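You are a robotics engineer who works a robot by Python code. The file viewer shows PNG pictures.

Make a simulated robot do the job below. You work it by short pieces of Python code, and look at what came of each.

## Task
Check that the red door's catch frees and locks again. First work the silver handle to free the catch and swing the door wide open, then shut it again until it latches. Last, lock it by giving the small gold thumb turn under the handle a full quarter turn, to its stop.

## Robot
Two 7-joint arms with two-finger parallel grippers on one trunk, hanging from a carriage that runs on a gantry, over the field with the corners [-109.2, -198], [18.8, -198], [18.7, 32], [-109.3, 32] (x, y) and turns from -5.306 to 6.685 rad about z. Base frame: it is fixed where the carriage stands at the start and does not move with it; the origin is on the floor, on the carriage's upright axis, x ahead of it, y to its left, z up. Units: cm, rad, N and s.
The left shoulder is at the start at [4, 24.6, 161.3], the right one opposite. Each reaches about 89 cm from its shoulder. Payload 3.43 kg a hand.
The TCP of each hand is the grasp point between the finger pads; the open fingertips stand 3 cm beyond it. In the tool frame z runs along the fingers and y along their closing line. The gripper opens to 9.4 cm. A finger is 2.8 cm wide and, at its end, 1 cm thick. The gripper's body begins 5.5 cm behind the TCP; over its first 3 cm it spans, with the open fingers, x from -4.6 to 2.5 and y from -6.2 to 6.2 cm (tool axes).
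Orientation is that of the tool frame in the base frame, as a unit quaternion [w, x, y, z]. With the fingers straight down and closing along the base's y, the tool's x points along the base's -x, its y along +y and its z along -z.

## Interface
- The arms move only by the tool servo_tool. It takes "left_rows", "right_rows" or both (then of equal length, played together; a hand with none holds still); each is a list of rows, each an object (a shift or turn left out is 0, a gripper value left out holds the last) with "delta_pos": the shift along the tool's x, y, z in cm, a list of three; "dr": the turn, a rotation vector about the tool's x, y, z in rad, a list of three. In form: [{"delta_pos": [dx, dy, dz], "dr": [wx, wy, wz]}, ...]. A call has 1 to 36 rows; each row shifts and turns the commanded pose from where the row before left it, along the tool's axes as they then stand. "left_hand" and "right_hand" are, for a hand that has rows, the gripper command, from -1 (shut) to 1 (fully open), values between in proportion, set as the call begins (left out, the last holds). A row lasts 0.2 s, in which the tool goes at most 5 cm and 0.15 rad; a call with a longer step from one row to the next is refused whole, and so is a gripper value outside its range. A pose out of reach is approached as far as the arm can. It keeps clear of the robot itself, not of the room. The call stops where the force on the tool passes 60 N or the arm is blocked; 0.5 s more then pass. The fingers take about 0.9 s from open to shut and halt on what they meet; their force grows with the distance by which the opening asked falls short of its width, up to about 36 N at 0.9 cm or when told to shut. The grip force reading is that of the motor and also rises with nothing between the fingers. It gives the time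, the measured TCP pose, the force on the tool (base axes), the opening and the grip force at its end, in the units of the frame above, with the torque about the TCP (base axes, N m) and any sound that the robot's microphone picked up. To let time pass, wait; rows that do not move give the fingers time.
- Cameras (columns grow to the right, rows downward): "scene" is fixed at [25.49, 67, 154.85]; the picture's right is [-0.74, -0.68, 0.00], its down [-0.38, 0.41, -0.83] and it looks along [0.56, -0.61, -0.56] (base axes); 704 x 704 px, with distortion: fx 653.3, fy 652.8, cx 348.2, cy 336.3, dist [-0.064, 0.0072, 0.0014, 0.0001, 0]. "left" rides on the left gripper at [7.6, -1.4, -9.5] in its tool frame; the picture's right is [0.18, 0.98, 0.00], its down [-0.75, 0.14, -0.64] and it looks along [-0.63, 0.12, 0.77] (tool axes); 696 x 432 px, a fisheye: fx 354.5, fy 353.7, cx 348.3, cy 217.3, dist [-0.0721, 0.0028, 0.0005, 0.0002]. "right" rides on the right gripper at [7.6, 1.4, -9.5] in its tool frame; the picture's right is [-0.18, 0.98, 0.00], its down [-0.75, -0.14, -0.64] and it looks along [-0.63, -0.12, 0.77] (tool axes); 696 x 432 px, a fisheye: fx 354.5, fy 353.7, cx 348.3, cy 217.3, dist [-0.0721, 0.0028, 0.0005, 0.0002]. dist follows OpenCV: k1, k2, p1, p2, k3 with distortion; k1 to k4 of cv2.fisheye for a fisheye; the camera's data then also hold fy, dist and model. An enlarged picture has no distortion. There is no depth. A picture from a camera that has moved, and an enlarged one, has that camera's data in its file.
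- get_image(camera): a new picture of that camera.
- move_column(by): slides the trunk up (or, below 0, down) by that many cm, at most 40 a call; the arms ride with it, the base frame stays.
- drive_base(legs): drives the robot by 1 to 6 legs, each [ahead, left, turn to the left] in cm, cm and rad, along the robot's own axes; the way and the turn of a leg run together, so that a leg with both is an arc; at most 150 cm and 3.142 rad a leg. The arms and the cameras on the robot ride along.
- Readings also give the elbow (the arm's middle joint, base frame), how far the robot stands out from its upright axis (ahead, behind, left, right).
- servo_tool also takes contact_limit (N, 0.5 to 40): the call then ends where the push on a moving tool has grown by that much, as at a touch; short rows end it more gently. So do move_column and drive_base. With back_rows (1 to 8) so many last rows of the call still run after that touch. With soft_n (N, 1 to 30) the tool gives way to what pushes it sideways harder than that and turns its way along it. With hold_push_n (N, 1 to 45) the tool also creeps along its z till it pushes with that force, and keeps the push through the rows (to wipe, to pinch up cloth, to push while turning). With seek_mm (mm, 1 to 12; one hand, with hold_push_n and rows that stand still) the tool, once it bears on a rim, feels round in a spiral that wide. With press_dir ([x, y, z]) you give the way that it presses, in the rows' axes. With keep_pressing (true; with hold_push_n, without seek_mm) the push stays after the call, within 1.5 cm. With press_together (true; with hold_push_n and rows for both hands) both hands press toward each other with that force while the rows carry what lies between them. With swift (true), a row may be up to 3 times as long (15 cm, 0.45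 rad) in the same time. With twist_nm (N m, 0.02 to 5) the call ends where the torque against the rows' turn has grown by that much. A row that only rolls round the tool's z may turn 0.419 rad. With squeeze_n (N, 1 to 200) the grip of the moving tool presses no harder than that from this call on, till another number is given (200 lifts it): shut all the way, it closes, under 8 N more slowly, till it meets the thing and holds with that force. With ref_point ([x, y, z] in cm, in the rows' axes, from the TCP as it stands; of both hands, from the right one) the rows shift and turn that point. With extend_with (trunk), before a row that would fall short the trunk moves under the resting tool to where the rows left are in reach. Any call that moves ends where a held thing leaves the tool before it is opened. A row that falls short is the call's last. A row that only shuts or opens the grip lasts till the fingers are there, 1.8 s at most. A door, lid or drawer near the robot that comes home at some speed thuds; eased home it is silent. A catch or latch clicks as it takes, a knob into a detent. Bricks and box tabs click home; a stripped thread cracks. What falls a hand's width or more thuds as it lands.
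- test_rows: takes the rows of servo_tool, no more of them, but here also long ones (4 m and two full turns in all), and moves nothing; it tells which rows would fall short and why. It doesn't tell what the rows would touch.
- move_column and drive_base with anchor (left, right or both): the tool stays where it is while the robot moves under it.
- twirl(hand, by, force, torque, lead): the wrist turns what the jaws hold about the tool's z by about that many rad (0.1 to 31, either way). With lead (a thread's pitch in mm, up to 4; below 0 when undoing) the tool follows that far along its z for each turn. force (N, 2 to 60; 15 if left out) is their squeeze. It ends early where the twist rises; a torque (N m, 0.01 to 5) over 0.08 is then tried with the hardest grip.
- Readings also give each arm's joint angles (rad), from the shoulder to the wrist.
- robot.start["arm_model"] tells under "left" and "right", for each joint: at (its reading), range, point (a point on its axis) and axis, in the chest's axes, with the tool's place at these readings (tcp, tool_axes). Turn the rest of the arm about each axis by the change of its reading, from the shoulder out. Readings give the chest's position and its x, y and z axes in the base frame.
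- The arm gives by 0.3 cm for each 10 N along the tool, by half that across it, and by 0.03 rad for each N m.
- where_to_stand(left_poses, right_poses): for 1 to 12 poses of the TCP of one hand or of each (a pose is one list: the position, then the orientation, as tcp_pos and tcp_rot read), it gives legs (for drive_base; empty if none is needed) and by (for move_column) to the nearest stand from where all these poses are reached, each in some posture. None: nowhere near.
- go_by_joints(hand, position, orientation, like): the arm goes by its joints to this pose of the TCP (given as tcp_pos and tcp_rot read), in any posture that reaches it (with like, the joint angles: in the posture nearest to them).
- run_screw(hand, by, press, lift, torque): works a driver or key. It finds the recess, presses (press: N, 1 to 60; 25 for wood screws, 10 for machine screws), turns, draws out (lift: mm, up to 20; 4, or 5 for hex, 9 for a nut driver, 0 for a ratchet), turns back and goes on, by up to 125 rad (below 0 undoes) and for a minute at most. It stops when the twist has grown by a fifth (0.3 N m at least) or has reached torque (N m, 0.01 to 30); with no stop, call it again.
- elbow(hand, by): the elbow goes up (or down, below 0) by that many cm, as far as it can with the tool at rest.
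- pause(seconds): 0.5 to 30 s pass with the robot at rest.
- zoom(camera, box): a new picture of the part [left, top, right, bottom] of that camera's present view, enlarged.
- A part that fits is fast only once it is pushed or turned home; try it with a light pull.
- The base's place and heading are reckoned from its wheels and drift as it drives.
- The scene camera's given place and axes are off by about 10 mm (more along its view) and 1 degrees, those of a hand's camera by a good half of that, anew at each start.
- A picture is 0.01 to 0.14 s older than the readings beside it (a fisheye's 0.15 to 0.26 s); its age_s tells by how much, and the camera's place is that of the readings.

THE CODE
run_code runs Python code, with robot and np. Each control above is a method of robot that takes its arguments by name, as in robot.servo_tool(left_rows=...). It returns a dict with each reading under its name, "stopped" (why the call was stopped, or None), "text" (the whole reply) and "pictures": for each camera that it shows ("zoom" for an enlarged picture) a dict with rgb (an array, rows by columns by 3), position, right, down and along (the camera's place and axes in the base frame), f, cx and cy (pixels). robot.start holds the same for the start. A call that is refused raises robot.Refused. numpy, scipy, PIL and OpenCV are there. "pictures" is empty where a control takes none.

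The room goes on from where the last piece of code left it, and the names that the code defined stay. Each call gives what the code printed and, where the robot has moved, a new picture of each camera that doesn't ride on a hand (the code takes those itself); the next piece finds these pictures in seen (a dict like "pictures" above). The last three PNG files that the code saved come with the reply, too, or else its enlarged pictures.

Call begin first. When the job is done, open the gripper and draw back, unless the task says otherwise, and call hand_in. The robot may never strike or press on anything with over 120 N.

Request:
begin()

```text
The code runs in /workdir/runs/start0.
clock: 0.0
left_tcp_pos: [47.74, 42.76, 113.05]
left_tcp_rot: [-0.001, 0.0, 1.0, -0.001]
left_force: [0.0, 0.3, -0.3]
left_moment: [-0.02, 0.02, -0.01]
left_grip_width: 9.42
left_gripper_force: 0.1
left_joint angles: [0.229, 0.089, 0.398, 1.487, -0.052, -1.733, -0.356]
left_elbow: [14.4, 28.77, 129.34]
right_tcp_pos: [46.27, -1.61, 118.83]
right_tcp_rot: [0.0, 0.0, 1.0, 0.0]
right_force: [-0.2, 0.2, 0.8]
right_moment: [0.0, 0.0, 0.01]
right_grip_width: 9.4
right_gripper_force: 0.0
right_joint angles: [0.283, -0.106, -0.553, 1.583, 0.195, -1.885, 0.374]
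right_elbow: [15.71, -19.02, 129.93]
trunk travel left (down, up): [-76.6, 1.5]
robot x, y, heading: [0.07, 0.11, -0.005]
stands out: [52.7, 9.4, 49.0, 30.9]
chest position: [-0.09, -0.02, 161.38]
chest axes: [[1.0, 0.0, 0.0], [0.0, 1.0, 0.0], [0.0, 0.0, 1.0]]
at 0 s; pictures: scene
```

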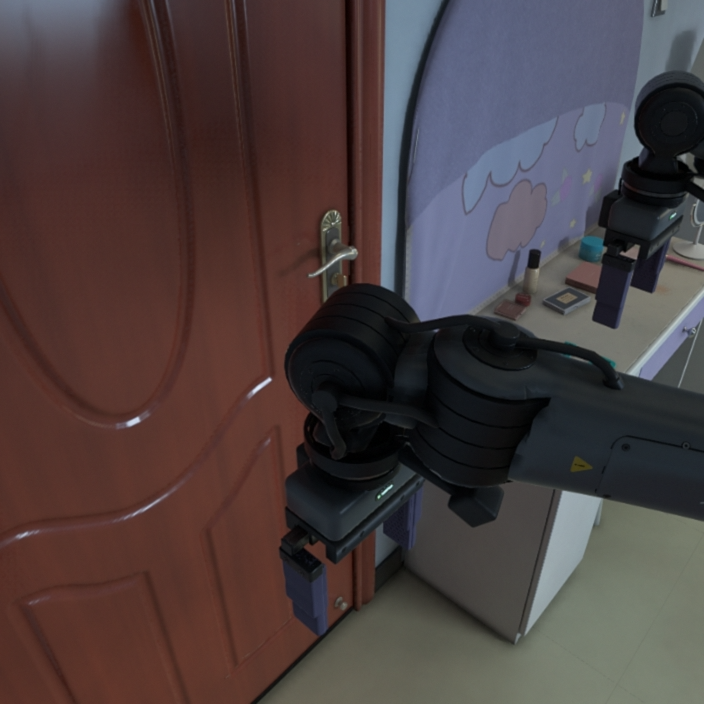

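```python
import numpy as np, cv2, json
from PIL import Image
print(robot.start.keys())
print(json.dumps(robot.start['arm_model'], default=str))
for k,v in robot.start['pictures'].items():
    print(k,{a:b for a,b in v.items() if a!='rgb'})
for c in ['left','right']:
    r=robot.get_image(camera=c)
    p=r['pictures'][c]
    print({a:b for a,b in p.items() if a!='rgb'})
    Image.fromarray(p['rgb']).save(c+'.png')
r=robot.zoom(camera='scene',box=[280,190,400,310])
print(r['text'])
Image.fromarray(r['pictures']['zoom']['rgb']).save('z.png')
print({a:b for a,b in r['pictures']['zoom'].items() if a!='rgb'})
```

```text
dict_keys(['stopped', 'text', 'clock', 'left_tcp_pos', 'left_tcp_rot', 'left_force', 'left_moment', 'left_grip_width', 'left_gripper_force', 'left_joint angles', 'left_elbow', 'right_tcp_pos', 'right_tcp_rot', 'right_force', 'right_moment', 'right_grip_width', 'right_gripper_force', 'right_joint angles', 'right_elbow', 'trunk travel left (down, up)', 'robot x, y, heading', 'stands out', 'chest position', 'chest axes', 'pictures', 'arm_model'])
{"left": {"at": [0.22881, 0.08884, 0.39846, 1.48754, -0.05184, -1.73294, -0.35657], "range": [[-1.15192, 2.96706], [-0.40143, 2.56563], [-2.56563, 2.56563], [0.03491, 2.51327], [-1.46608, 1.46608], [-2.00713, 2.00713], [-3.00197, 3.00197]], "point": [[4.0, 17.32, 0.0], [4.0, 24.62, 0.0], [6.3, 25.52, -9.86], [14.44, 28.83, -32.11], [40.54, 40.12, -30.63], [47.77, 42.81, -29.37], [47.77, 42.81, -34.87]], "axis": [[0.0, -1.0, 0.0], [0.9739, 0.0, 0.2268], [-0.2259, -0.0887, 0.9701], [0.3964, -0.918, 0.0083], [-0.1512, -0.0563, 0.9869], [0.3491, -0.9371, 0.0], [0.0, 0.0, 1.0]], "slides": [false, false, false, false, false, false, false], "tcp": [47.77, 42.81, -48.37], "tool_axes": [[-1.0, 0.0, 0.0], [0.0, 1.0, 0.0], [0.0,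 0.0, -1.0]]}, "right": {"at": [0.28257, -0.10664, -0.55379, 1.58301, 0.19513, -1.88408, 0.37402], "range": [[-1.15192, 2.96706], [-0.40143, 2.56563], [-2.56563, 2.56563], [0.03491, 2.51327], [-1.46608, 1.46608], [-2.00713, 2.00713], [-3.00197, 3.00197]], "point": [[4.0, -17.32, 0.0], [4.0, -24.62, 0.0], [6.82, -23.54, -9.7], [15.9, -19.38, -31.44], [39.38, -4.26, -25.85], [46.3, -1.55, -23.44], [46.3, -1.55, -28.94]], "axis": [[0.0, -1.0, 0.0], [-0.9603, 0.0, -0.2789], [0.2773, 0.1064, -0.9549], [0.5302, -0.8457, 0.0598], [0.287, 0.1127, -0.9513], [0.3654, -0.9308, 0.0], [0.0001, 0.0001, -1.0]], "slides": [false, false, false, false, false, false, false], "tcp": [46.3, -1.55, -42.44], "tool_axes": [[-1.0, 0.0, -0.0001], [0.0, 1.0, 0.0001], [0.0001, 0.0001, -1.0]]}}
scene {'position': array([ 25.49,  67.  , 154.85]), 'right': array([-0.7361, -0.6768,  0.    ]), 'down': array([-0.3816,  0.415 , -0.8259]), 'along': array([ 0.559 , -0.608 , -0.5638]), 'f': 653.3, 'cx': 348.2, 'cy': 336.3, 'fy': 652.8, 'dist': array([-0.064 ,  0.0072,  0.0014,  0.0001,  0.    ]), 'model': 'radial', 'age_s': 0.047}
right {'position': array([ 3.862e+01, -2.000e-02,  1.284e+02]), 'right': array([0.1835, 0.983 , 0.0016]), 'down': array([ 0.7534, -0.1417,  0.6422]), 'along': array([ 0.6314, -0.1166, -0.7665]), 'f': 354.5, 'cx': 348.3, 'cy': 217.3, 'fy': 353.7, 'dist': array([-0.0721,  0.0028,  0.0005,  0.0002]), 'model': 'fisheye', 'age_s': 0.174}
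left {'position': array([ 40.16,  41.42, 122.35]), 'right': array([-1.839e-01,  9.829e-01, -2.000e-04]), 'down': array([0.7521, 0.1408, 0.6439]), 'along': array([ 0.6329,  0.1182, -0.7651]), 'f': 354.5, 'cx': 348.3, 'cy': 217.3, 'fy': 353.7, 'dist': array([-0.0721,  0.0028,  0.0005,  0.0002]), 'model': 'fisheye', 'age_s': 0.181}
{'position': array([ 40.16,  41.42, 122.35]), 'right': array([-1.839e-01,  9.829e-01, -2.000e-04]), 'down': array([0.7521, 0.1408, 0.6439]), 'along': array([ 0.6329,  0.1182, -0.7651]), 'f': 354.5, 'cx': 348.3, 'cy': 217.3, 'fy': 353.7, 'dist': array([-0.0721,  0.0028,  0.0005,  0.0002]), 'model': 'fisheye', 'age_s': 0.181}
{'position': array([ 3.862e+01, -2.000e-02,  1.284e+02]), 'right': array([0.1835, 0.983 , 0.0016]), 'down': array([ 0.7534, -0.1417,  0.6422]), 'along': array([ 0.6314, -0.1166, -0.7665]), 'f': 354.5, 'cx': 348.3, 'cy': 217.3, 'fy': 353.7, 'dist': array([-0.0721,  0.0028,  0.0005,  0.0002]), 'model': 'fisheye', 'age_s': 0.174}
5.83 times; it has an f, cx and cy of its own
{'position': array([ 25.49,  67.  , 154.85]), 'right': array([-0.7361, -0.6768,  0.    ]), 'down': array([-0.3816,  0.415 , -0.8259]), 'along': array([ 0.559 , -0.608 , -0.5638]), 'f': 3805.8, 'cx': 399.9, 'cy': 857.0, 'age_s': 0.047}
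at 0 s; pictures: left.png, right.png, z.png
```

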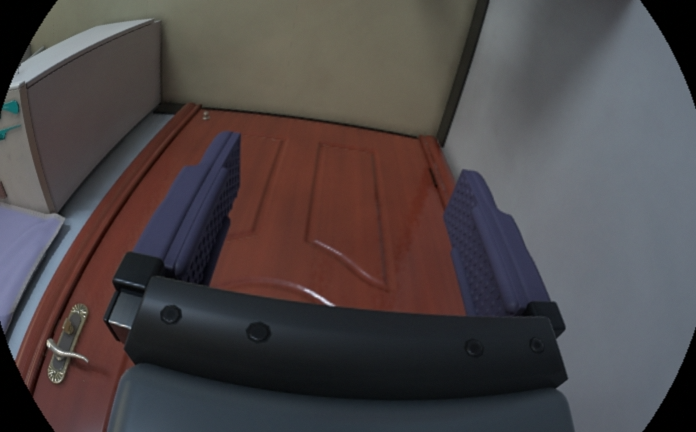

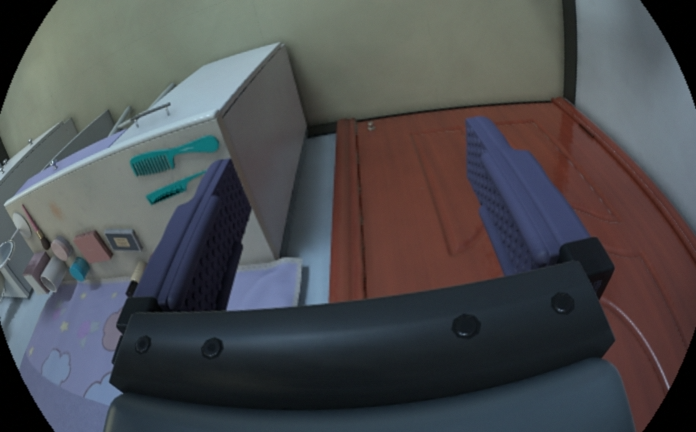

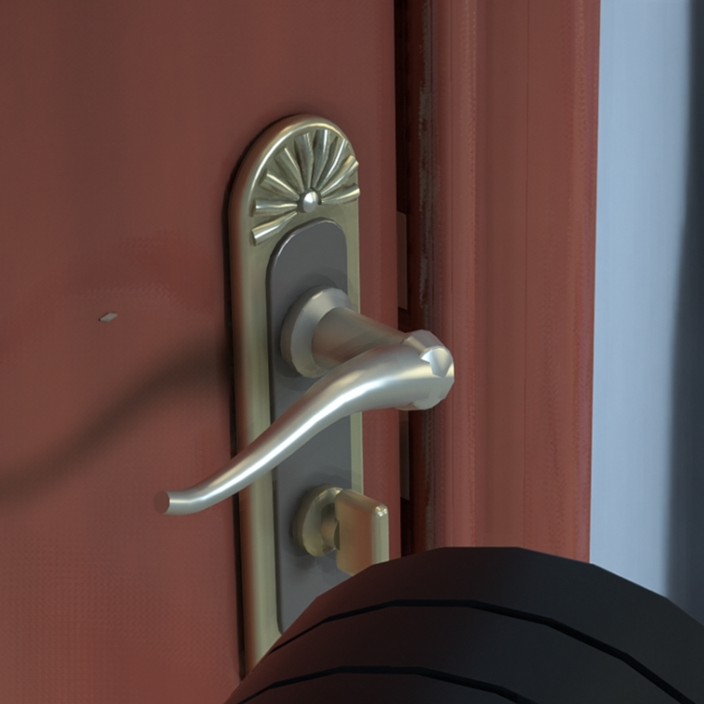

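```python
from scipy.spatial.transform import Rotation as Rot
np.set_printoptions(precision=3,suppress=True,linewidth=150)
def ray(p,u,v):
    fx=p['f'];fy=p.get('fy',fx)
    K=np.array([[fx,0,p['cx']],[0,fy,p['cy']],[0,0,1.]])
    pt=np.array([[[u,v]]],float)
    if p.get('model')=='fisheye':
        xd=(u-p['cx'])/fx; yd=(v-p['cy'])/fy; rd=np.hypot(xd,yd); k=p['dist']; th=rd
        for i in range(50):
            th=rd/(1+k[0]*th**2+k[1]*th**4+k[2]*th**6+k[3]*th**8)
        d=np.array([np.sin(th)*xd/max(rd,1e-9),np.sin(th)*yd/max(rd,1e-9),np.cos(th)])
    elif 'dist' in p and p['dist'] is not None:
        x,y=cv2.undistortPoints(pt,K,np.array(p['dist']))[0,0]; d=np.array([x,y,1])
    else:
        d=np.array([(u-p['cx'])/fx,(v-p['cy'])/fy,1])
    w=d[0]*p['right']+d[1]*p['down']+d[2]*p['along']
    return np.array(p['position'],float),w/np.linalg.norm(w)
def proj(p,P):
    d=np.array(P,float)-p['position']; c=np.array([d@p['right'],d@p['down'],d@p['along']])
    fx=p['f'];fy=p.get('fy',fx)
    if p.get('model')=='fisheye':
        r=np.hypot(c[0],c[1]); th=np.arctan2(r,c[2]); k=p['dist']; rd=th*(1+k[0]*th**2+k[1]*th**4+k[2]*th**6+k[3]*th**8)
        return np.array([p['cx']+fx*rd*c[0]/r,p['cy']+fy*rd*c[1]/r])
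    x,y=c[0]/c[2],c[1]/c[2]
    if 'dist' in p and p['dist'] is not None:
        k1,k2,p1,p2,k3=p['dist']; r2=x*x+y*y; s=1+k1*r2+k2*r2*r2+k3*r2**3
        x,y=x*s+2*p1*x*y+p2*(r2+2*x*x),y*s+p1*(r2+2*y*y)+2*p2*x*y
    return np.array([p['cx']+fx*x,p['cy']+fy*y])
def tri(rays):
    A=np.zeros((3,3));b=np.zeros(3)
    for o,d in rays:
        M=np.eye(3)-np.outer(d,d);A+=M;b+=M@o
    P=np.linalg.solve(A,b)
    return P,[round(float(np.linalg.norm(np.cross(P-o,d))),2) for o,d in rays]
def plane(r,ax,val):
    o,d=r; return o+d*(val-o[ax])/d[ax]
S0=robot.start['pictures']['scene'];L0=robot.start['pictures']['left'];R0=robot.start['pictures']['right']
Z0=r['pictures']['zoom']
zl=robot.zoom(camera='left',box=[20,290,130,400])['pictures']['zoom']
Image.fromarray(zl['rgb']).save('zl.png')
print({a:b for a,b in zl.items() if a!='rgb'})
print('lever tip',tri([ray(Z0,162,503),ray(L0,87,361)]))
print('lever hub',tri([ray(Z0,435,365),ray(L0,49,343)]))
for n,(p,u,v) in {'door bottom L latch':(L0,203,109),'door bottom L hinge':(L0,420,137),'R latch':(R0,357,120),'R hinge':(R0,553,101),'wall L1':(L0,440,145),'wall L2':(L0,480,0),'scene bottom':(S0,355,610),'scene b2':(S0,255,700),'desk corner':(S0,517,643),'desk corner back':(S0,405,567),'R deskc':(R0,280,44)}.items():
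    print(n,plane(ray(p,u,v),2,0))
zl2=robot.zoom(camera='left',box=[380,110,520,250])['pictures']['zoom']
Image.fromarray(zl2['rgb']).save('zl2.png')
```

```text
{'position': array([ 40.16,  41.42, 122.35]), 'right': array([-0.184,  0.983, -0.   ]), 'down': array([0.752, 0.141, 0.644]), 'along': array([ 0.633,  0.118, -0.765]), 'f': 367.6, 'cx': 788.2, 'cy': -92.4, 'age_s': 0.181}
lever tip (array([ 85.931,  10.311, 108.851]), [0.29, 0.29])
lever hub (array([ 85.961,   0.696, 108.922]), [0.62, 0.62])
door bottom L latch [97.064 -6.069  0.   ]
door bottom L hinge [95.759 80.324  0.   ]
R latch [95.742 -6.984  0.   ]
R hinge [95.701 80.342  0.   ]
wall L1 [97.365 89.418  0.   ]
wall L2 [35.21  87.246  0.   ]
scene bottom [91.566 -7.501  0.   ]
scene b2 [92.885 25.935  0.   ]
desk corner [ 55.116 -27.978   0.   ]
desk corner back [ 90.255 -26.807   0.   ]
R deskc [ 58.446 -28.879   0.   ]
at 0 s; pictures: zl.png, zl2.png
```

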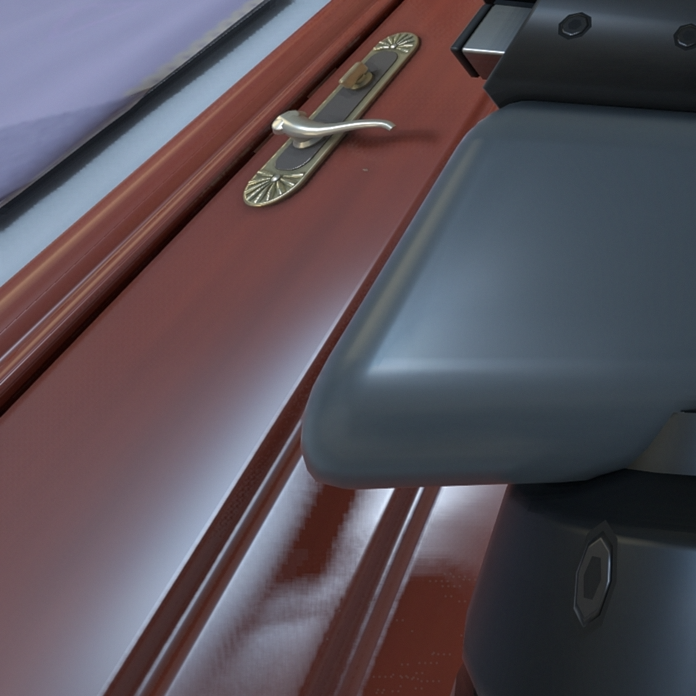

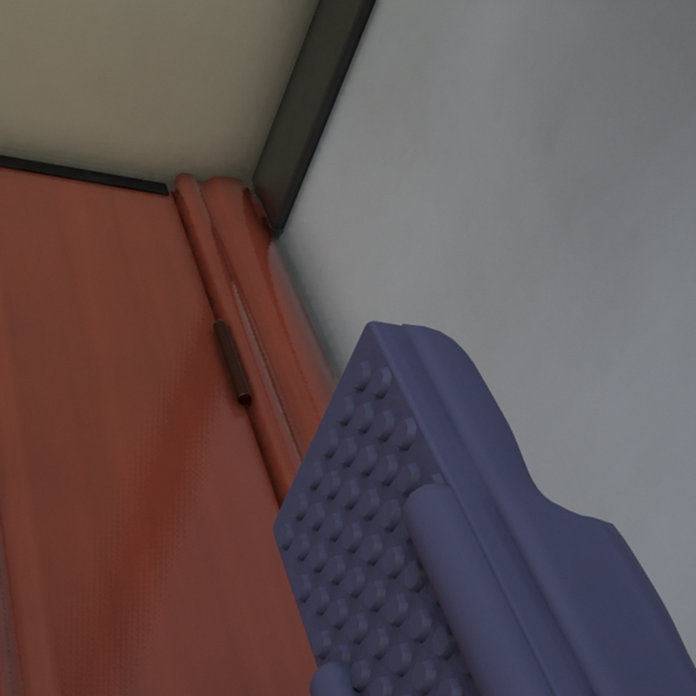

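```python
ST=dict(robot.start)
def upd(r):
    for k,v in r.items():
        if k not in('pictures',): ST[k]=v
    return r
def q2R(q): return Rot.from_quat([q[1],q[2],q[3],q[0]]).as_matrix()
def R2q(R):
    q=Rot.from_matrix(R).as_quat(); return [float(q[3]),float(q[0]),float(q[1]),float(q[2])]
def pose(h): return np.array(ST[h+'_tcp_pos'],float),q2R(ST[h+'_tcp_rot'])
def Rz(a): return Rot.from_rotvec([0,0,a]).as_matrix()
def Rx(a): return Rot.from_rotvec([a,0,0]).as_matrix()
def Ry(a): return Rot.from_rotvec([0,a,0]).as_matrix()
def RR(z,x):
    z=np.array(z,float);z/=np.linalg.norm(z);x=np.array(x,float);x-=z*(x@z);x/=np.linalg.norm(x)
    return np.stack([x,np.cross(z,x),z],1)
def rows_from(p0,R0_,poses):
    rows=[];p,R=p0,R0_
    for p1,R1 in poses:
        rows.append({'delta_pos':[float(a) for a in R.T@(np.array(p1)-p)],'dr':[float(a) for a in Rot.from_matrix(R.T@R1).as_rotvec()]})
        p,R=np.array(p1,float),R1
    return rows
def interp(p0,R0_,p1,R1,step=3.,rstep=0.1,n=None):
    p1=np.array(p1,float);rv=Rot.from_matrix(R0_.T@R1).as_rotvec()
    if n is None: n=max(1,int(np.ceil(max(np.linalg.norm(p1-p0)/step,np.linalg.norm(rv)/rstep))))
    return [(p0+(p1-p0)*i/n,R0_@Rot.from_rotvec(rv*i/n).as_matrix()) for i in range(1,n+1)]
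def brief(r,h):
    p,R=pose(h)
    print(h,'stop:',r.get('stopped'),'p',p,'z',R[:,2],'x',R[:,0],'F',ST[h+'_force'],'M',ST[h+'_moment'],'w',ST[h+'_grip_width'],'g',ST[h+'_gripper_force'])
    print('   q',ST[h+'_joint angles'],'elb',ST[h+'_elbow'],'base',ST['robot x, y, heading'],'chest',ST['chest position'])
    known=('clock','left_','right_','trunk travel','robot x','stands out','chest')
    for l in r['text'].split('\n'):
        if not l.startswith(known): print('   >>',l)
def move(h,p1,R1=None,step=3.,rstep=0.1,grip=None,test=False,**kw):
    p,R=pose(h)
    if R1 is None:R1=R
    rows=rows_from(p,R,interp(p,R,p1,R1,step,rstep))
    if test: 
        t=robot.test_rows(**{h+'_rows':rows});print(t['text']);return t
    if grip is not None: kw[h+'_hand']=grip
    for i in range(0,len(rows),36):
        r=upd(robot.servo_tool(**{h+'_rows':rows[i:i+36]},**kw))
        if r['stopped']:break
    brief(r,h);return r
def pic(c,name=None):
    p=robot.get_image(camera=c)['pictures'][c]
    Image.fromarray(p['rgb']).save((name or c)+'.png');return p
def zoom(c,box,name='z'):
    p=robot.zoom(camera=c,box=[int(b) for b in box])['pictures']['zoom']
    Image.fromarray(p['rgb']).save(name+'.png');return p
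AM=robot.start['arm_model']
def fk(h,q):
    m=AM[h];R=np.eye(3);t=np.zeros(3);pts=[]
    for i in range(7):
        P=np.array(m['point'][i]);a=np.array(m['axis'][i]);pts.append(R@P+t)
        Ri=Rot.from_rotvec(a/np.linalg.norm(a)*(q[i]-m['at'][i])).as_matrix()
        t=t+R@(P-Ri@P);R=R@Ri
    return R@np.array(m['tcp'])+t,R@np.array(m['tool_axes']).T,np.array(pts)
RB=RR([1,0,0],[0,-1,0]);RA=RR([1,0,0],[0,1,0])
print(RB)
move('left',[62,10,118],RB,test=True)
move('left',[62,10,118],RA,test=True)
move('right',[30,-40,125],test=True)
```

```text
[[ 0.  0.  1.]
 [-1.  0.  0.]
 [ 0. -1.  0.]]
left hand would fall short: row 11 (row 11: the arm would meet the robot's body; short by 0.9 cm and 0.052 rad; another posture of the arm reaches the last pose; with extend_with the robot looks for a place from which the rows are in reach)
every row is in reach
right hand would fall short: row 4, 5, 6, 7, 8, 9, 10, 11, 12, 13, 14, 15 (row 4: the arm would meet the robot's body; short by 0.9 cm and 0.0 rad; another posture of the arm reaches the last pose; with extend_with the robot looks for a place from which the rows are in reach)
at 0 s; pictures: scene
```

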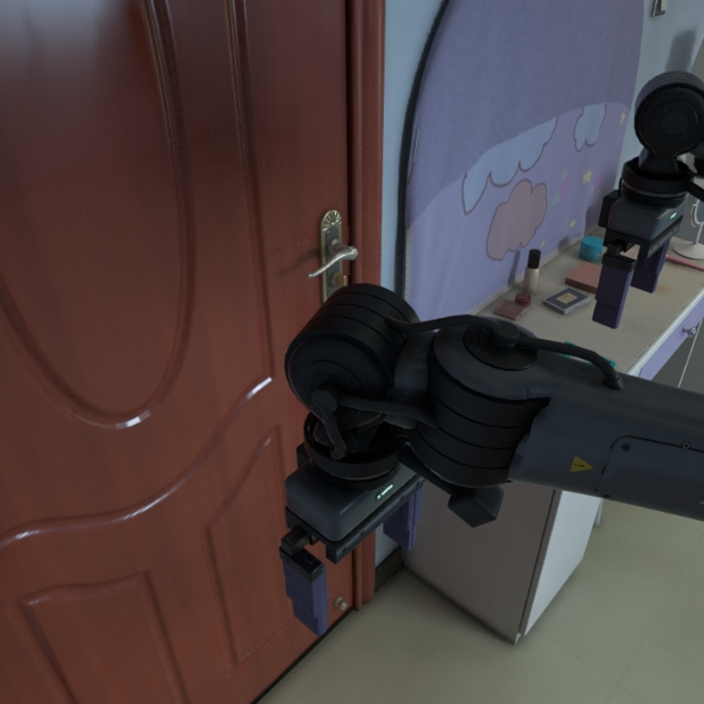

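```python
pR,RR0=pose('right')
for tgt in ([46,-30,119],[48,-35,125],[42,-40,120]):
    print(tgt);move('right',tgt,test=True)
    print(' pitched');move('right',np.array(tgt)+[8,0,8],Rz(0.5)@Ry(-0.6)@RR0,test=True)
```

```text
[46, -30, 119]
right hand would fall short: row 5, 7, 8, 9, 10 (row 5: the arm would meet the robot's body; short by 2.8 cm and 0.0 rad; another posture of the arm reaches the last pose; with extend_with the robot looks for a place from which the rows are in reach)
 pitched
right hand would fall short: row 8 (row 8: the arm would meet the robot's body; short by 1.8 cm and 0.052 rad; another posture of the arm reaches the last pose; with extend_with the robot looks for a place from which the rows are in reach)
[48, -35, 125]
right hand would fall short: row 4, 5, 6, 7, 8, 9, 10, 11, 12 (row 4: the arm would meet the robot's body; short by 1.8 cm and 0.0 rad; another posture of the arm reaches the last pose; with extend_with the robot looks for a place from which the rows are in reach)
 pitched
right hand would fall short: row 4, 5, 6, 7, 8, 9, 10, 11, 12, 13 (row 4: the arm would meet the robot's body; short by 1.6 cm and 0.035 rad; another posture of the arm reaches the last pose; with extend_with the robot looks for a place from which the rows are in reach)
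[42, -40, 120]
right hand would fall short: row 4, 5, 6, 7, 8, 9, 10, 11, 12, 13 (row 4: the arm would meet the robot's body; short by 1.0 cm and 0.0 rad; another posture of the arm reaches the last pose; with extend_with the robot looks for a place from which the rows are in reach)
 pitched
right hand would fall short: row 5, 6, 7, 8, 9, 10, 11, 12, 13, 14 (row 5: the arm would meet the robot's body; short by 1.9 cm and 0.035 rad; another posture of the arm reaches the last pose; with extend_with the robot looks for a place from which the rows are in reach)
at 0 s; pictures: scene
```

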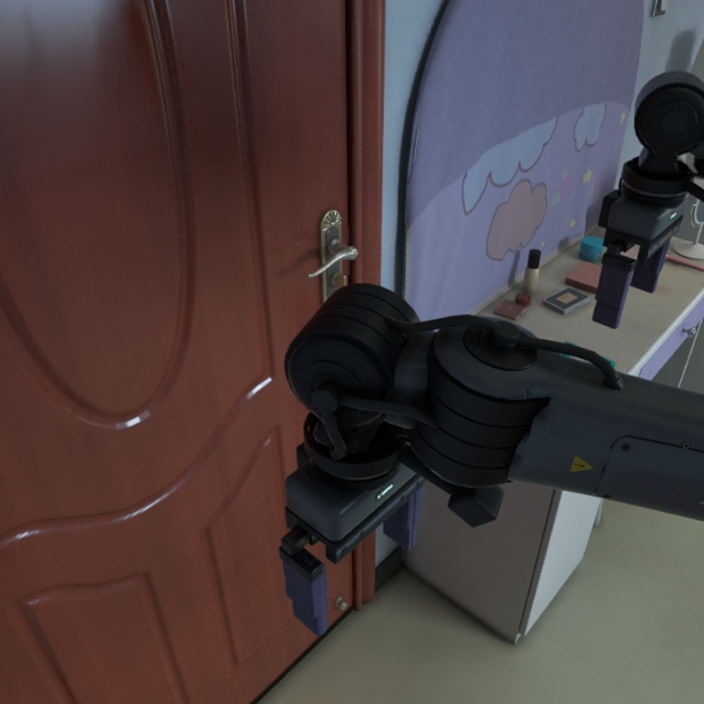

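```python
move('right',[52,-5,124],Ry(-0.6)@RR0,test=True)
r=upd(robot.elbow(hand='right',by=4));brief(r,'right')
for tgt in ([46,-30,119],[48,-35,125]):
    print(tgt);move('right',np.array(tgt)+[8,0,8],Rz(0.5)@Ry(-0.6)@RR0,test=True)
```

```text
every row is in reach
right stop: None p [ 46.27  -1.6  118.83] z [ 0.  0. -1.] x [-1.  0.  0.] F [0.4, 0.5, -0.9] M [0.01, 0.03, -0.03] w 9.4 g 0.0
   q [0.283, -0.106, -0.553, 1.583, 0.195, -1.885, 0.374] elb [15.71, -19.02, 129.93] base [0.07, 0.11, -0.005] chest [-0.09, -0.02, 161.38]
   >> right hand out of reach, approached as far as the arm can: row 1
[46, -30, 119]
right hand would fall short: row 8 (row 8: the arm would meet the robot's body; short by 1.8 cm and 0.052 rad; another posture of the arm reaches the last pose; with extend_with the robot looks for a place from which the rows are in reach)
[48, -35, 125]
right hand would fall short: row 4, 5, 6, 7, 8, 9, 10, 11, 12, 13 (row 4: the arm would meet the robot's body; short by 1.6 cm and 0.035 rad; another posture of the arm reaches the last pose; with extend_with the robot looks for a place from which the rows are in reach)
at 1 s; pictures: scene
```

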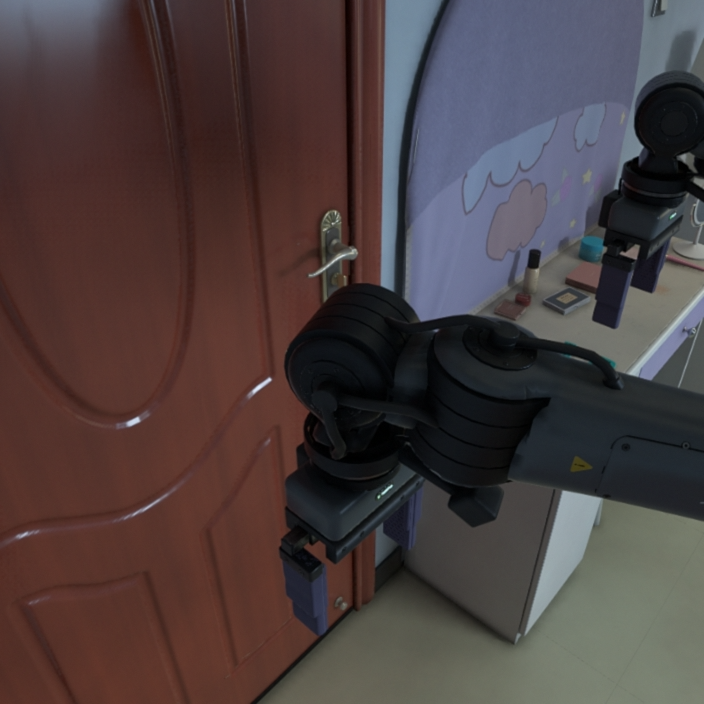

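```python
move('right',[56,-5,126],Ry(-0.8)@RR0)
t=move('right',[52,-32,130],Rz(0.3)@Ry(-0.9)@RR0,test=True)
if 'every row' in t['text']:
    move('right',[52,-32,130],Rz(0.3)@Ry(-0.9)@RR0)
R1=pic('right')
```

```text
right stop: None p [ 56.09  -4.83 126.07] z [ 0.717 -0.003 -0.697] x [-0.697  0.003 -0.717] F [-0.7, -0.4, 0.4] M [-0.02, -0.01, 0.01] w 9.4 g 0.0
   q [0.503, 0.332, -1.004, 1.785, 0.361, -1.34, 0.688] elb [21.07, -33.2, 133.11] base [0.07, 0.11, -0.005] chest [-0.09, -0.01, 161.38]
   >> right joints allow a turn about the tool's z of: [2.094, -6.283]
every row is in reach
right stop: None p [ 52.02 -32.16 129.91] z [ 0.747  0.236 -0.621] x [-0.593 -0.184 -0.784] F [-0.2, -0.2, -0.4] M [0.01, 0.0, 0.0] w 9.4 g 0.1
   q [0.056, 0.272, 0.405, 2.004, -1.26, -0.817, 0.85] elb [8.6, -34.83, 129.23] base [0.07, 0.11, -0.005] chest [-0.08, 0.01, 161.33]
   >> right joints allow a turn about the tool's z of: [2.269, -4.363]
at 5 s; pictures: scene, right.png
```

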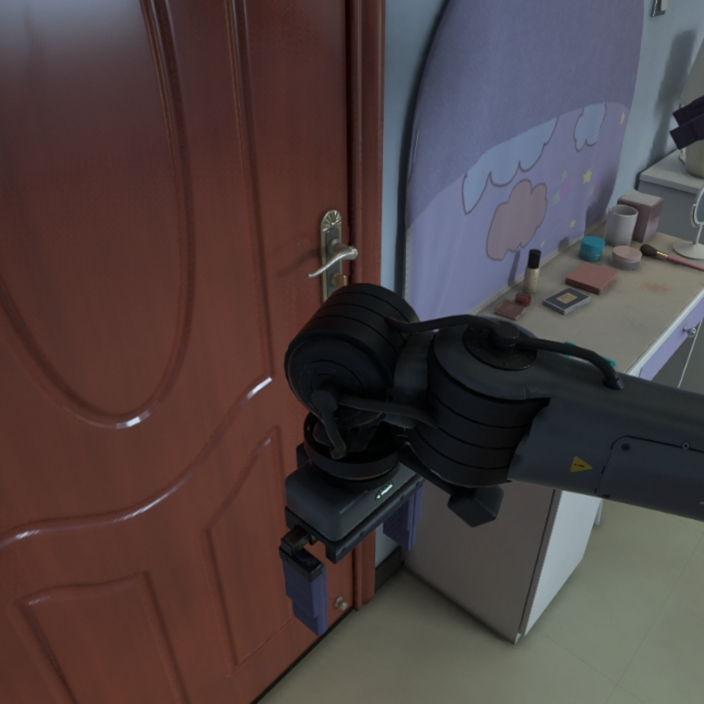

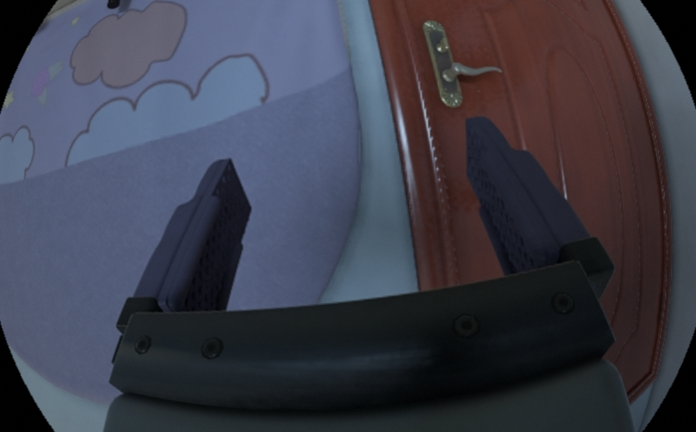

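```python
pL,RL0=pose('left')
move('left',[45,42,115],Rz(1.2)@RL0)
L1=pic('left','l1')
move('left',[45,42,115],Rz(2.2)@RL0)
L2=pic('left','l2')
```

```text
left stop: None p [ 44.74  42.04 115.  ] z [ 0.002  0.001 -1.   ] x [-0.359 -0.933 -0.002] F [0.4, 0.1, -0.4] M [-0.02, 0.01, -0.03] w 9.42 g 0.1
   q [0.14, 0.15, 0.234, 1.627, 0.468, -1.826, 0.496] elb [11.51, 30.1, 128.53] base [0.07, 0.11, -0.005] chest [-0.09, -0.02, 161.34]
   >> left joints allow a turn about the tool's z of: [0.349, -3.142]
left stop: None p [ 45.15  41.96 114.91] z [ 0.003  0.001 -1.   ] x [ 0.584 -0.812  0.001] F [-0.5, -0.1, 0.0] M [-0.01, -0.01, 0.02] w 9.42 g 0.0
   q [0.169, 0.236, 0.086, 1.571, 0.857, -1.859, 1.232] elb [12.75, 32.91, 129.61] base [0.07, 0.11, -0.005] chest [-0.09, -0.02, 161.34]
   >> left joints allow a turn about the tool's z of: [1.396, -2.094]
at 10 s; pictures: scene, l1.png, l2.png
```

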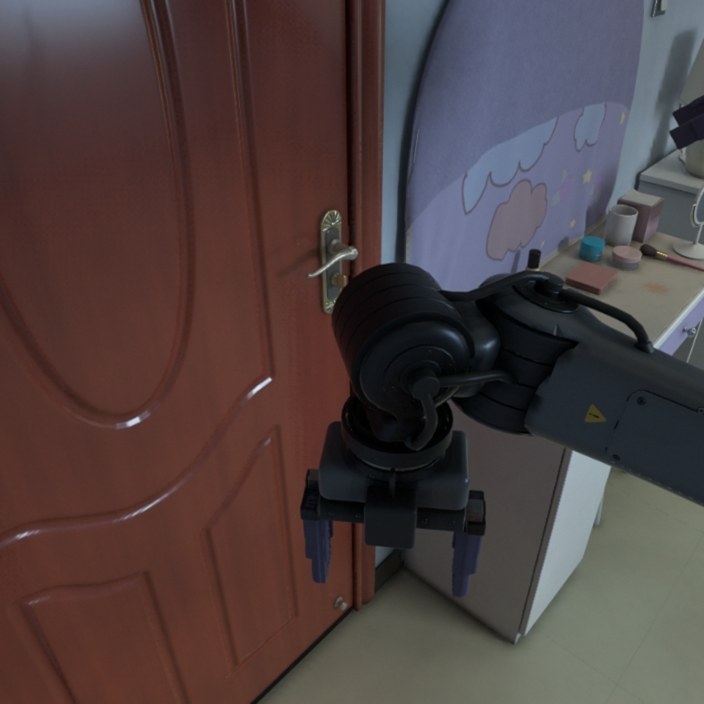

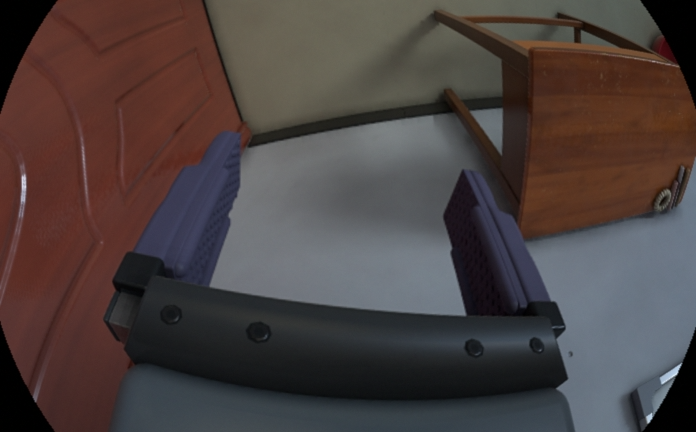

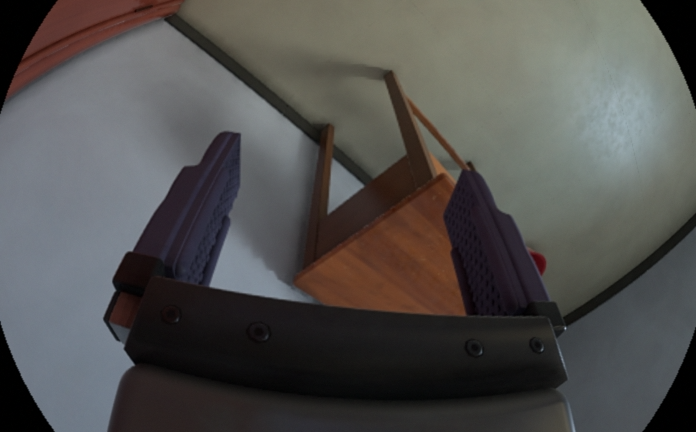

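```python
for n,(p,u,v) in {'front leg':(L1,436,13),'back leg':(L1,448,92),'front leg2':(L2,388,73),'back leg2':(L2,328,127),'far leg':(L1,560,15),'wall a':(L1,260,135),'wall b':(L1,430,103),'wall c':(L2,180,16),'wall d':(L2,310,125),'hinge':(L1,243,122),'doorbot':(L1,205,0),'back wall':(L2,570,312),'back wall2':(L2,690,218)}.items():
    print(n,plane(ray(p,u,v),2,0))
a=plane(ray(L1,436,13),2,0)
print('top front corner',plane(ray(L1,530,50),0,a[0]+1.5),plane(ray(L1,530,50),1,a[1]-1.5))
for z in (70,75,80):
    print(z,plane(ray(L1,530,50),2,z),plane(ray(L1,522,239),2,z),plane(ray(L2,443,173),2,z),plane(ray(L2,295,282),2,z),plane(ray(L1,680,68),2,z))
move('left',[45,42,128],Rz(1.9)@Ry(-0.3)@RL0,test=True)
```

```text
front leg [15.63  50.682  0.   ]
back leg [14.255 82.522  0.   ]
front leg2 [15.179 50.764  0.   ]
back leg2 [14.151 82.347  0.   ]
far leg [-37.457  49.998   0.   ]
wall a [89.298 87.987  0.   ]
wall b [21.717 86.381  0.   ]
wall c [89.346 86.063  0.   ]
wall d [19.665 86.681  0.   ]
hinge [94.411 80.689  0.   ]
doorbot [94.555 27.239  0.   ]
back wall [-215.78    48.343    0.   ]
back wall2 [-215.329  -91.883   -0.   ]
top front corner [17.13  47.282 74.058] [13.216 49.182 66.614]
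70 [14.996 48.318 70.   ] [12.742 92.971 70.   ] [13.64  47.478 70.   ] [12.121 91.217 70.   ] [-33.327  47.969  70.   ]
75 [17.625 47.041 75.   ] [15.577 87.587 75.   ] [17.053 46.465 75.   ] [15.674 86.187 75.   ] [-26.254  46.724  75.   ]
80 [20.253 45.765 80.   ] [18.413 82.203 80.   ] [20.466 45.452 80.   ] [19.226 81.157 80.   ] [-19.181  45.48   80.   ]
left hand would fall short: row 3, 4, 5 (row 3: joint 6 at its end (1 is at the shoulder); short by 0.6 cm and 0.017 rad; another posture of the arm reaches the last pose; with extend_with the robot looks for a place from which the rows are in reach)
at 10 s; pictures: scene
```

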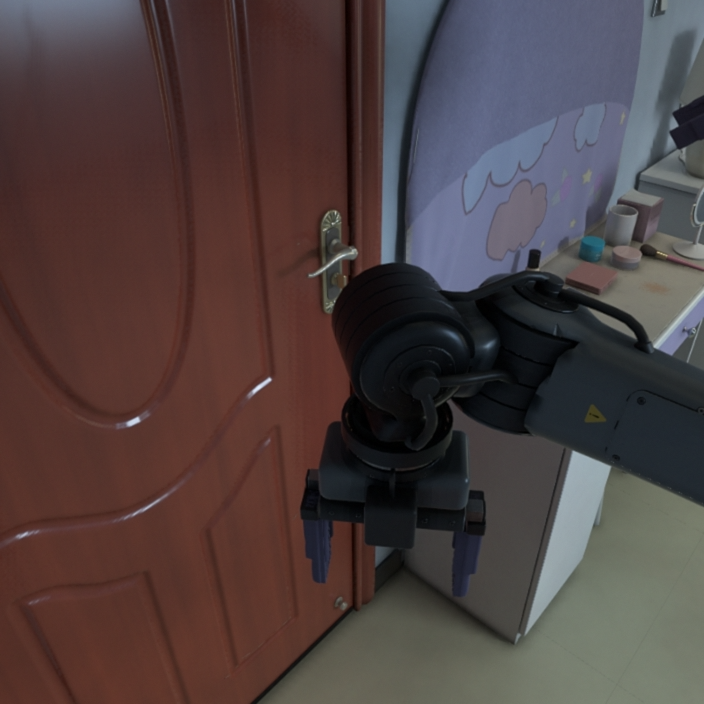

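```python
print('wall thing',plane(ray(L1,635,392),1,86.5),plane(ray(L1,570,353),1,86.5), 'table things',plane(ray(L1,662,200),2,76))
move('left',[47,40,115],RL0)
t=move('left',[62,25,115],Ry(-1.2)@RL0,test=True)
if 'every row' in t['text']:
    move('left',[62,25,115],Ry(-1.2)@RL0)
    move('left',[70,8,112],RB,test=True)
    move('left',[70,8,112],RA,test=True)
L3=pic('left','l3')
```

```text
wall thing [  4.812  86.5   116.666] [ 15.714  86.5   104.254] table things [-30.425  83.034  76.   ]
left stop: None p [ 46.8   40.28 115.11] z [ 0.001 -0.004 -1.   ] x [-0.969 -0.248  0.001] F [0.1, 0.3, 0.0] M [0.02, 0.01, -0.02] w 9.42 g 0.1
   q [0.3, -0.038, 0.639, 1.538, -0.833, -1.848, 0.454] elb [16.4, 25.5, 129.91] base [0.07, 0.11, -0.005] chest [-0.1, -0.02, 161.38]
   >> left hand out of reach, approached as far as the arm can: row 21 (row 21: the arm would meet the robot's body; short by 0.1 cm and 0.105 rad)
   >> left joints allow a turn about the tool's z of: [0.0, -4.014]
every row is in reach
left stop: None p [ 62.01  25.   114.87] z [ 0.931 -0.003 -0.366] x [-0.366  0.005 -0.931] F [-1.3, 0.1, -0.8] M [0.05, 0.0, -0.01] w 9.42 g 0.0
   q [0.089, 0.291, -0.354, 1.454, 0.197, -0.326, 0.346] elb [9.62, 33.17, 128.89] base [0.07, 0.11, -0.005] chest [-0.08, 0.0, 161.34]
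   >> left joints allow a turn about the tool's z of: [4.887, -1.92]
every row is in reach
every row is in reach
at 19 s; pictures: scene, l3.png
```

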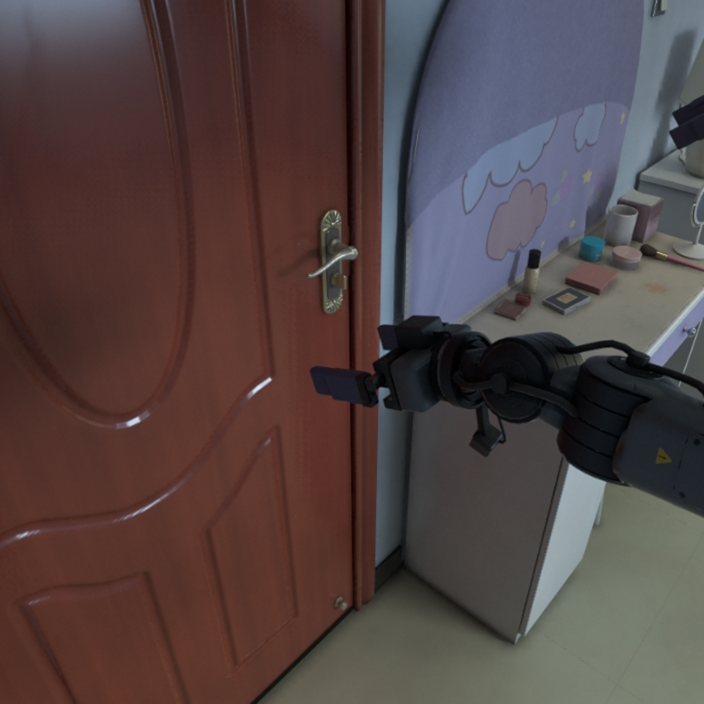

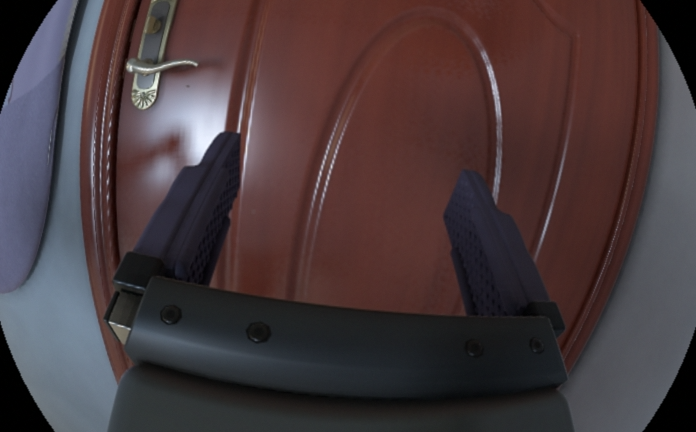

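```python
ZL3=zoom('left',[105,0,225,120],'zl3')
move('left',[72,8,110],RA)
L4=pic('left','l4')
uv=proj(L4,[87,3,106]);print(uv)
ZL4=zoom('left',[uv[0]-80,max(0,uv[1]-80),uv[0]+80,max(0,uv[1]-80)+160],'zl4')
```

```text
left stop: None p [ 70.49  10.45 110.95] z [ 0.998  0.04  -0.05 ] x [-0.05   0.973 -0.226] F [-0.6, 0.7, -0.4] M [0.01, -0.02, -0.01] w 9.42 g 0.1
   q [0.695, -0.236, 0.253, 0.14, 0.007, 0.724, -1.677] elb [27.67, 17.4, 137.78] base [0.07, 0.11, -0.005] chest [0.03, -0.01, 161.37]
   >> left hand out of reach, approached as far as the arm can: row 15 (row 15: the arm is stretched; short by 0.6 cm and 0.035 rad)
   >> left joints allow a turn about the tool's z of: [1.396, -4.887]
[266.027 141.419]
at 22 s; pictures: scene, zl3.png, l4.png, zl4.png
```

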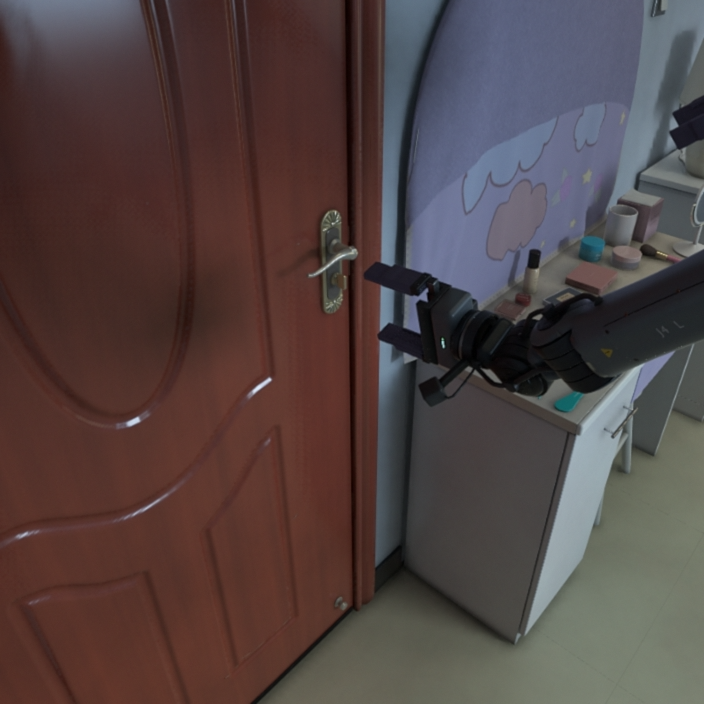

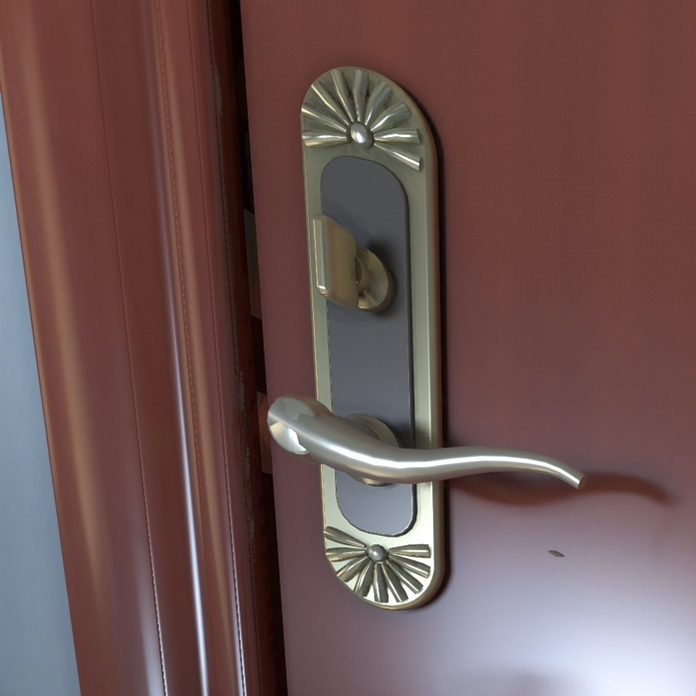

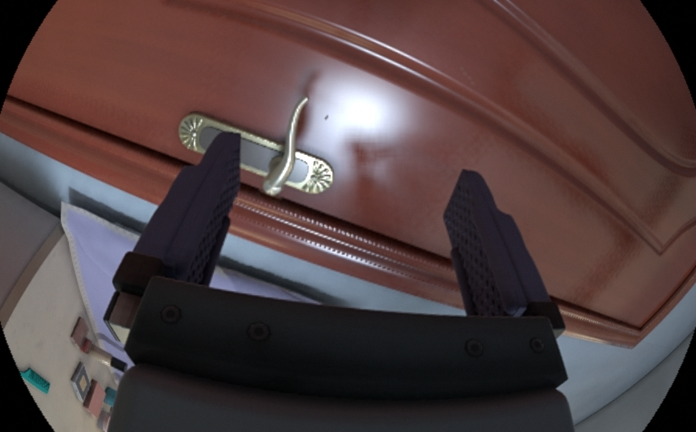

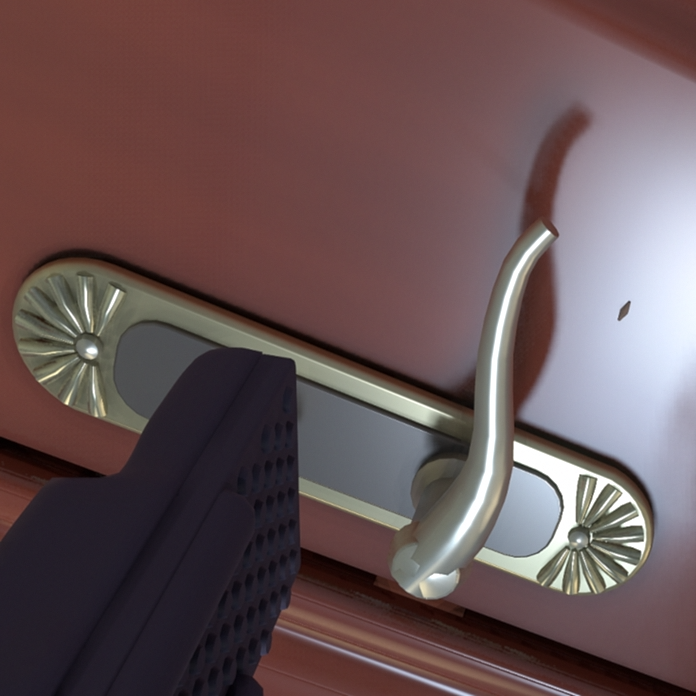

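```python
r=upd(robot.move_column(by=-22,anchor='left'));brief(r,'left');brief(r,'right')
move('left',[74,6,108],RA)
L5=pic('left','l5')
uv=proj(L5,[87,3,106]);print(uv)
ZL5=zoom('left',[uv[0]-90,max(0,uv[1]-90),uv[0]+90,max(0,uv[1]-90)+180],'zl5')
R2=pic('right','r2')
uv=proj(R2,[87,3,106]);print(uv)
ZR2=zoom('right',[uv[0]-60,max(0,uv[1]-60),uv[0]+60,max(0,uv[1]-60)+120],'zr2')
```

```text
left stop: None p [ 70.47  10.49 110.9 ] z [ 0.998  0.037 -0.044] x [-0.046  0.974 -0.222] F [0.5, 0.0, -0.3] M [-0.01, 0.0, 0.0] w 9.42 g 0.1
   q [0.744, -0.222, 0.265, 0.047, 0.003, 0.773, -1.684] elb [28.9, 17.85, 138.65] base [0.07, 0.11, -0.005] chest [0.13, -0.04, 161.02]
   >> left hand out of reach, approached as far as the arm can: row 1
right stop: None p [ 52.01 -32.16 129.78] z [ 0.748  0.234 -0.621] x [-0.594 -0.184 -0.784] F [0.2, -0.5, -0.1] M [0.02, -0.04, 0.02] w 9.4 g 0.1
   q [0.056, 0.271, 0.403, 2.004, -1.258, -0.819, 0.848] elb [8.78, -34.8, 129.06] base [0.07, 0.11, -0.005] chest [0.13, -0.04, 161.02]
   >> left hand out of reach, approached as far as the arm can: row 1
left stop: None p [ 70.63  10.29 110.89] z [ 0.998  0.037 -0.044] x [-0.046  0.974 -0.222] F [0.0, -0.7, -0.3] M [-0.01, -0.02, 0.0] w 9.42 g 0.1
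   q [0.644, -0.25, 0.251, 0.244, -0.005, 0.677, -1.698] elb [26.27, 17.08, 136.54] base [0.07, 0.11, -0.005] chest [0.12, -0.03, 161.02]
   >> left hand out of reach, approached as far as the arm can: row 1 (row 1: the arm is stretched; short by 2.0 cm and 0.07 rad)
   >> left joints allow a turn about the tool's z of: [1.571, -4.887]
[265.329 141.773]
[486.895  56.38 ]
at 24 s; pictures: scene, zl5.png, r2.png, zr2.png
```

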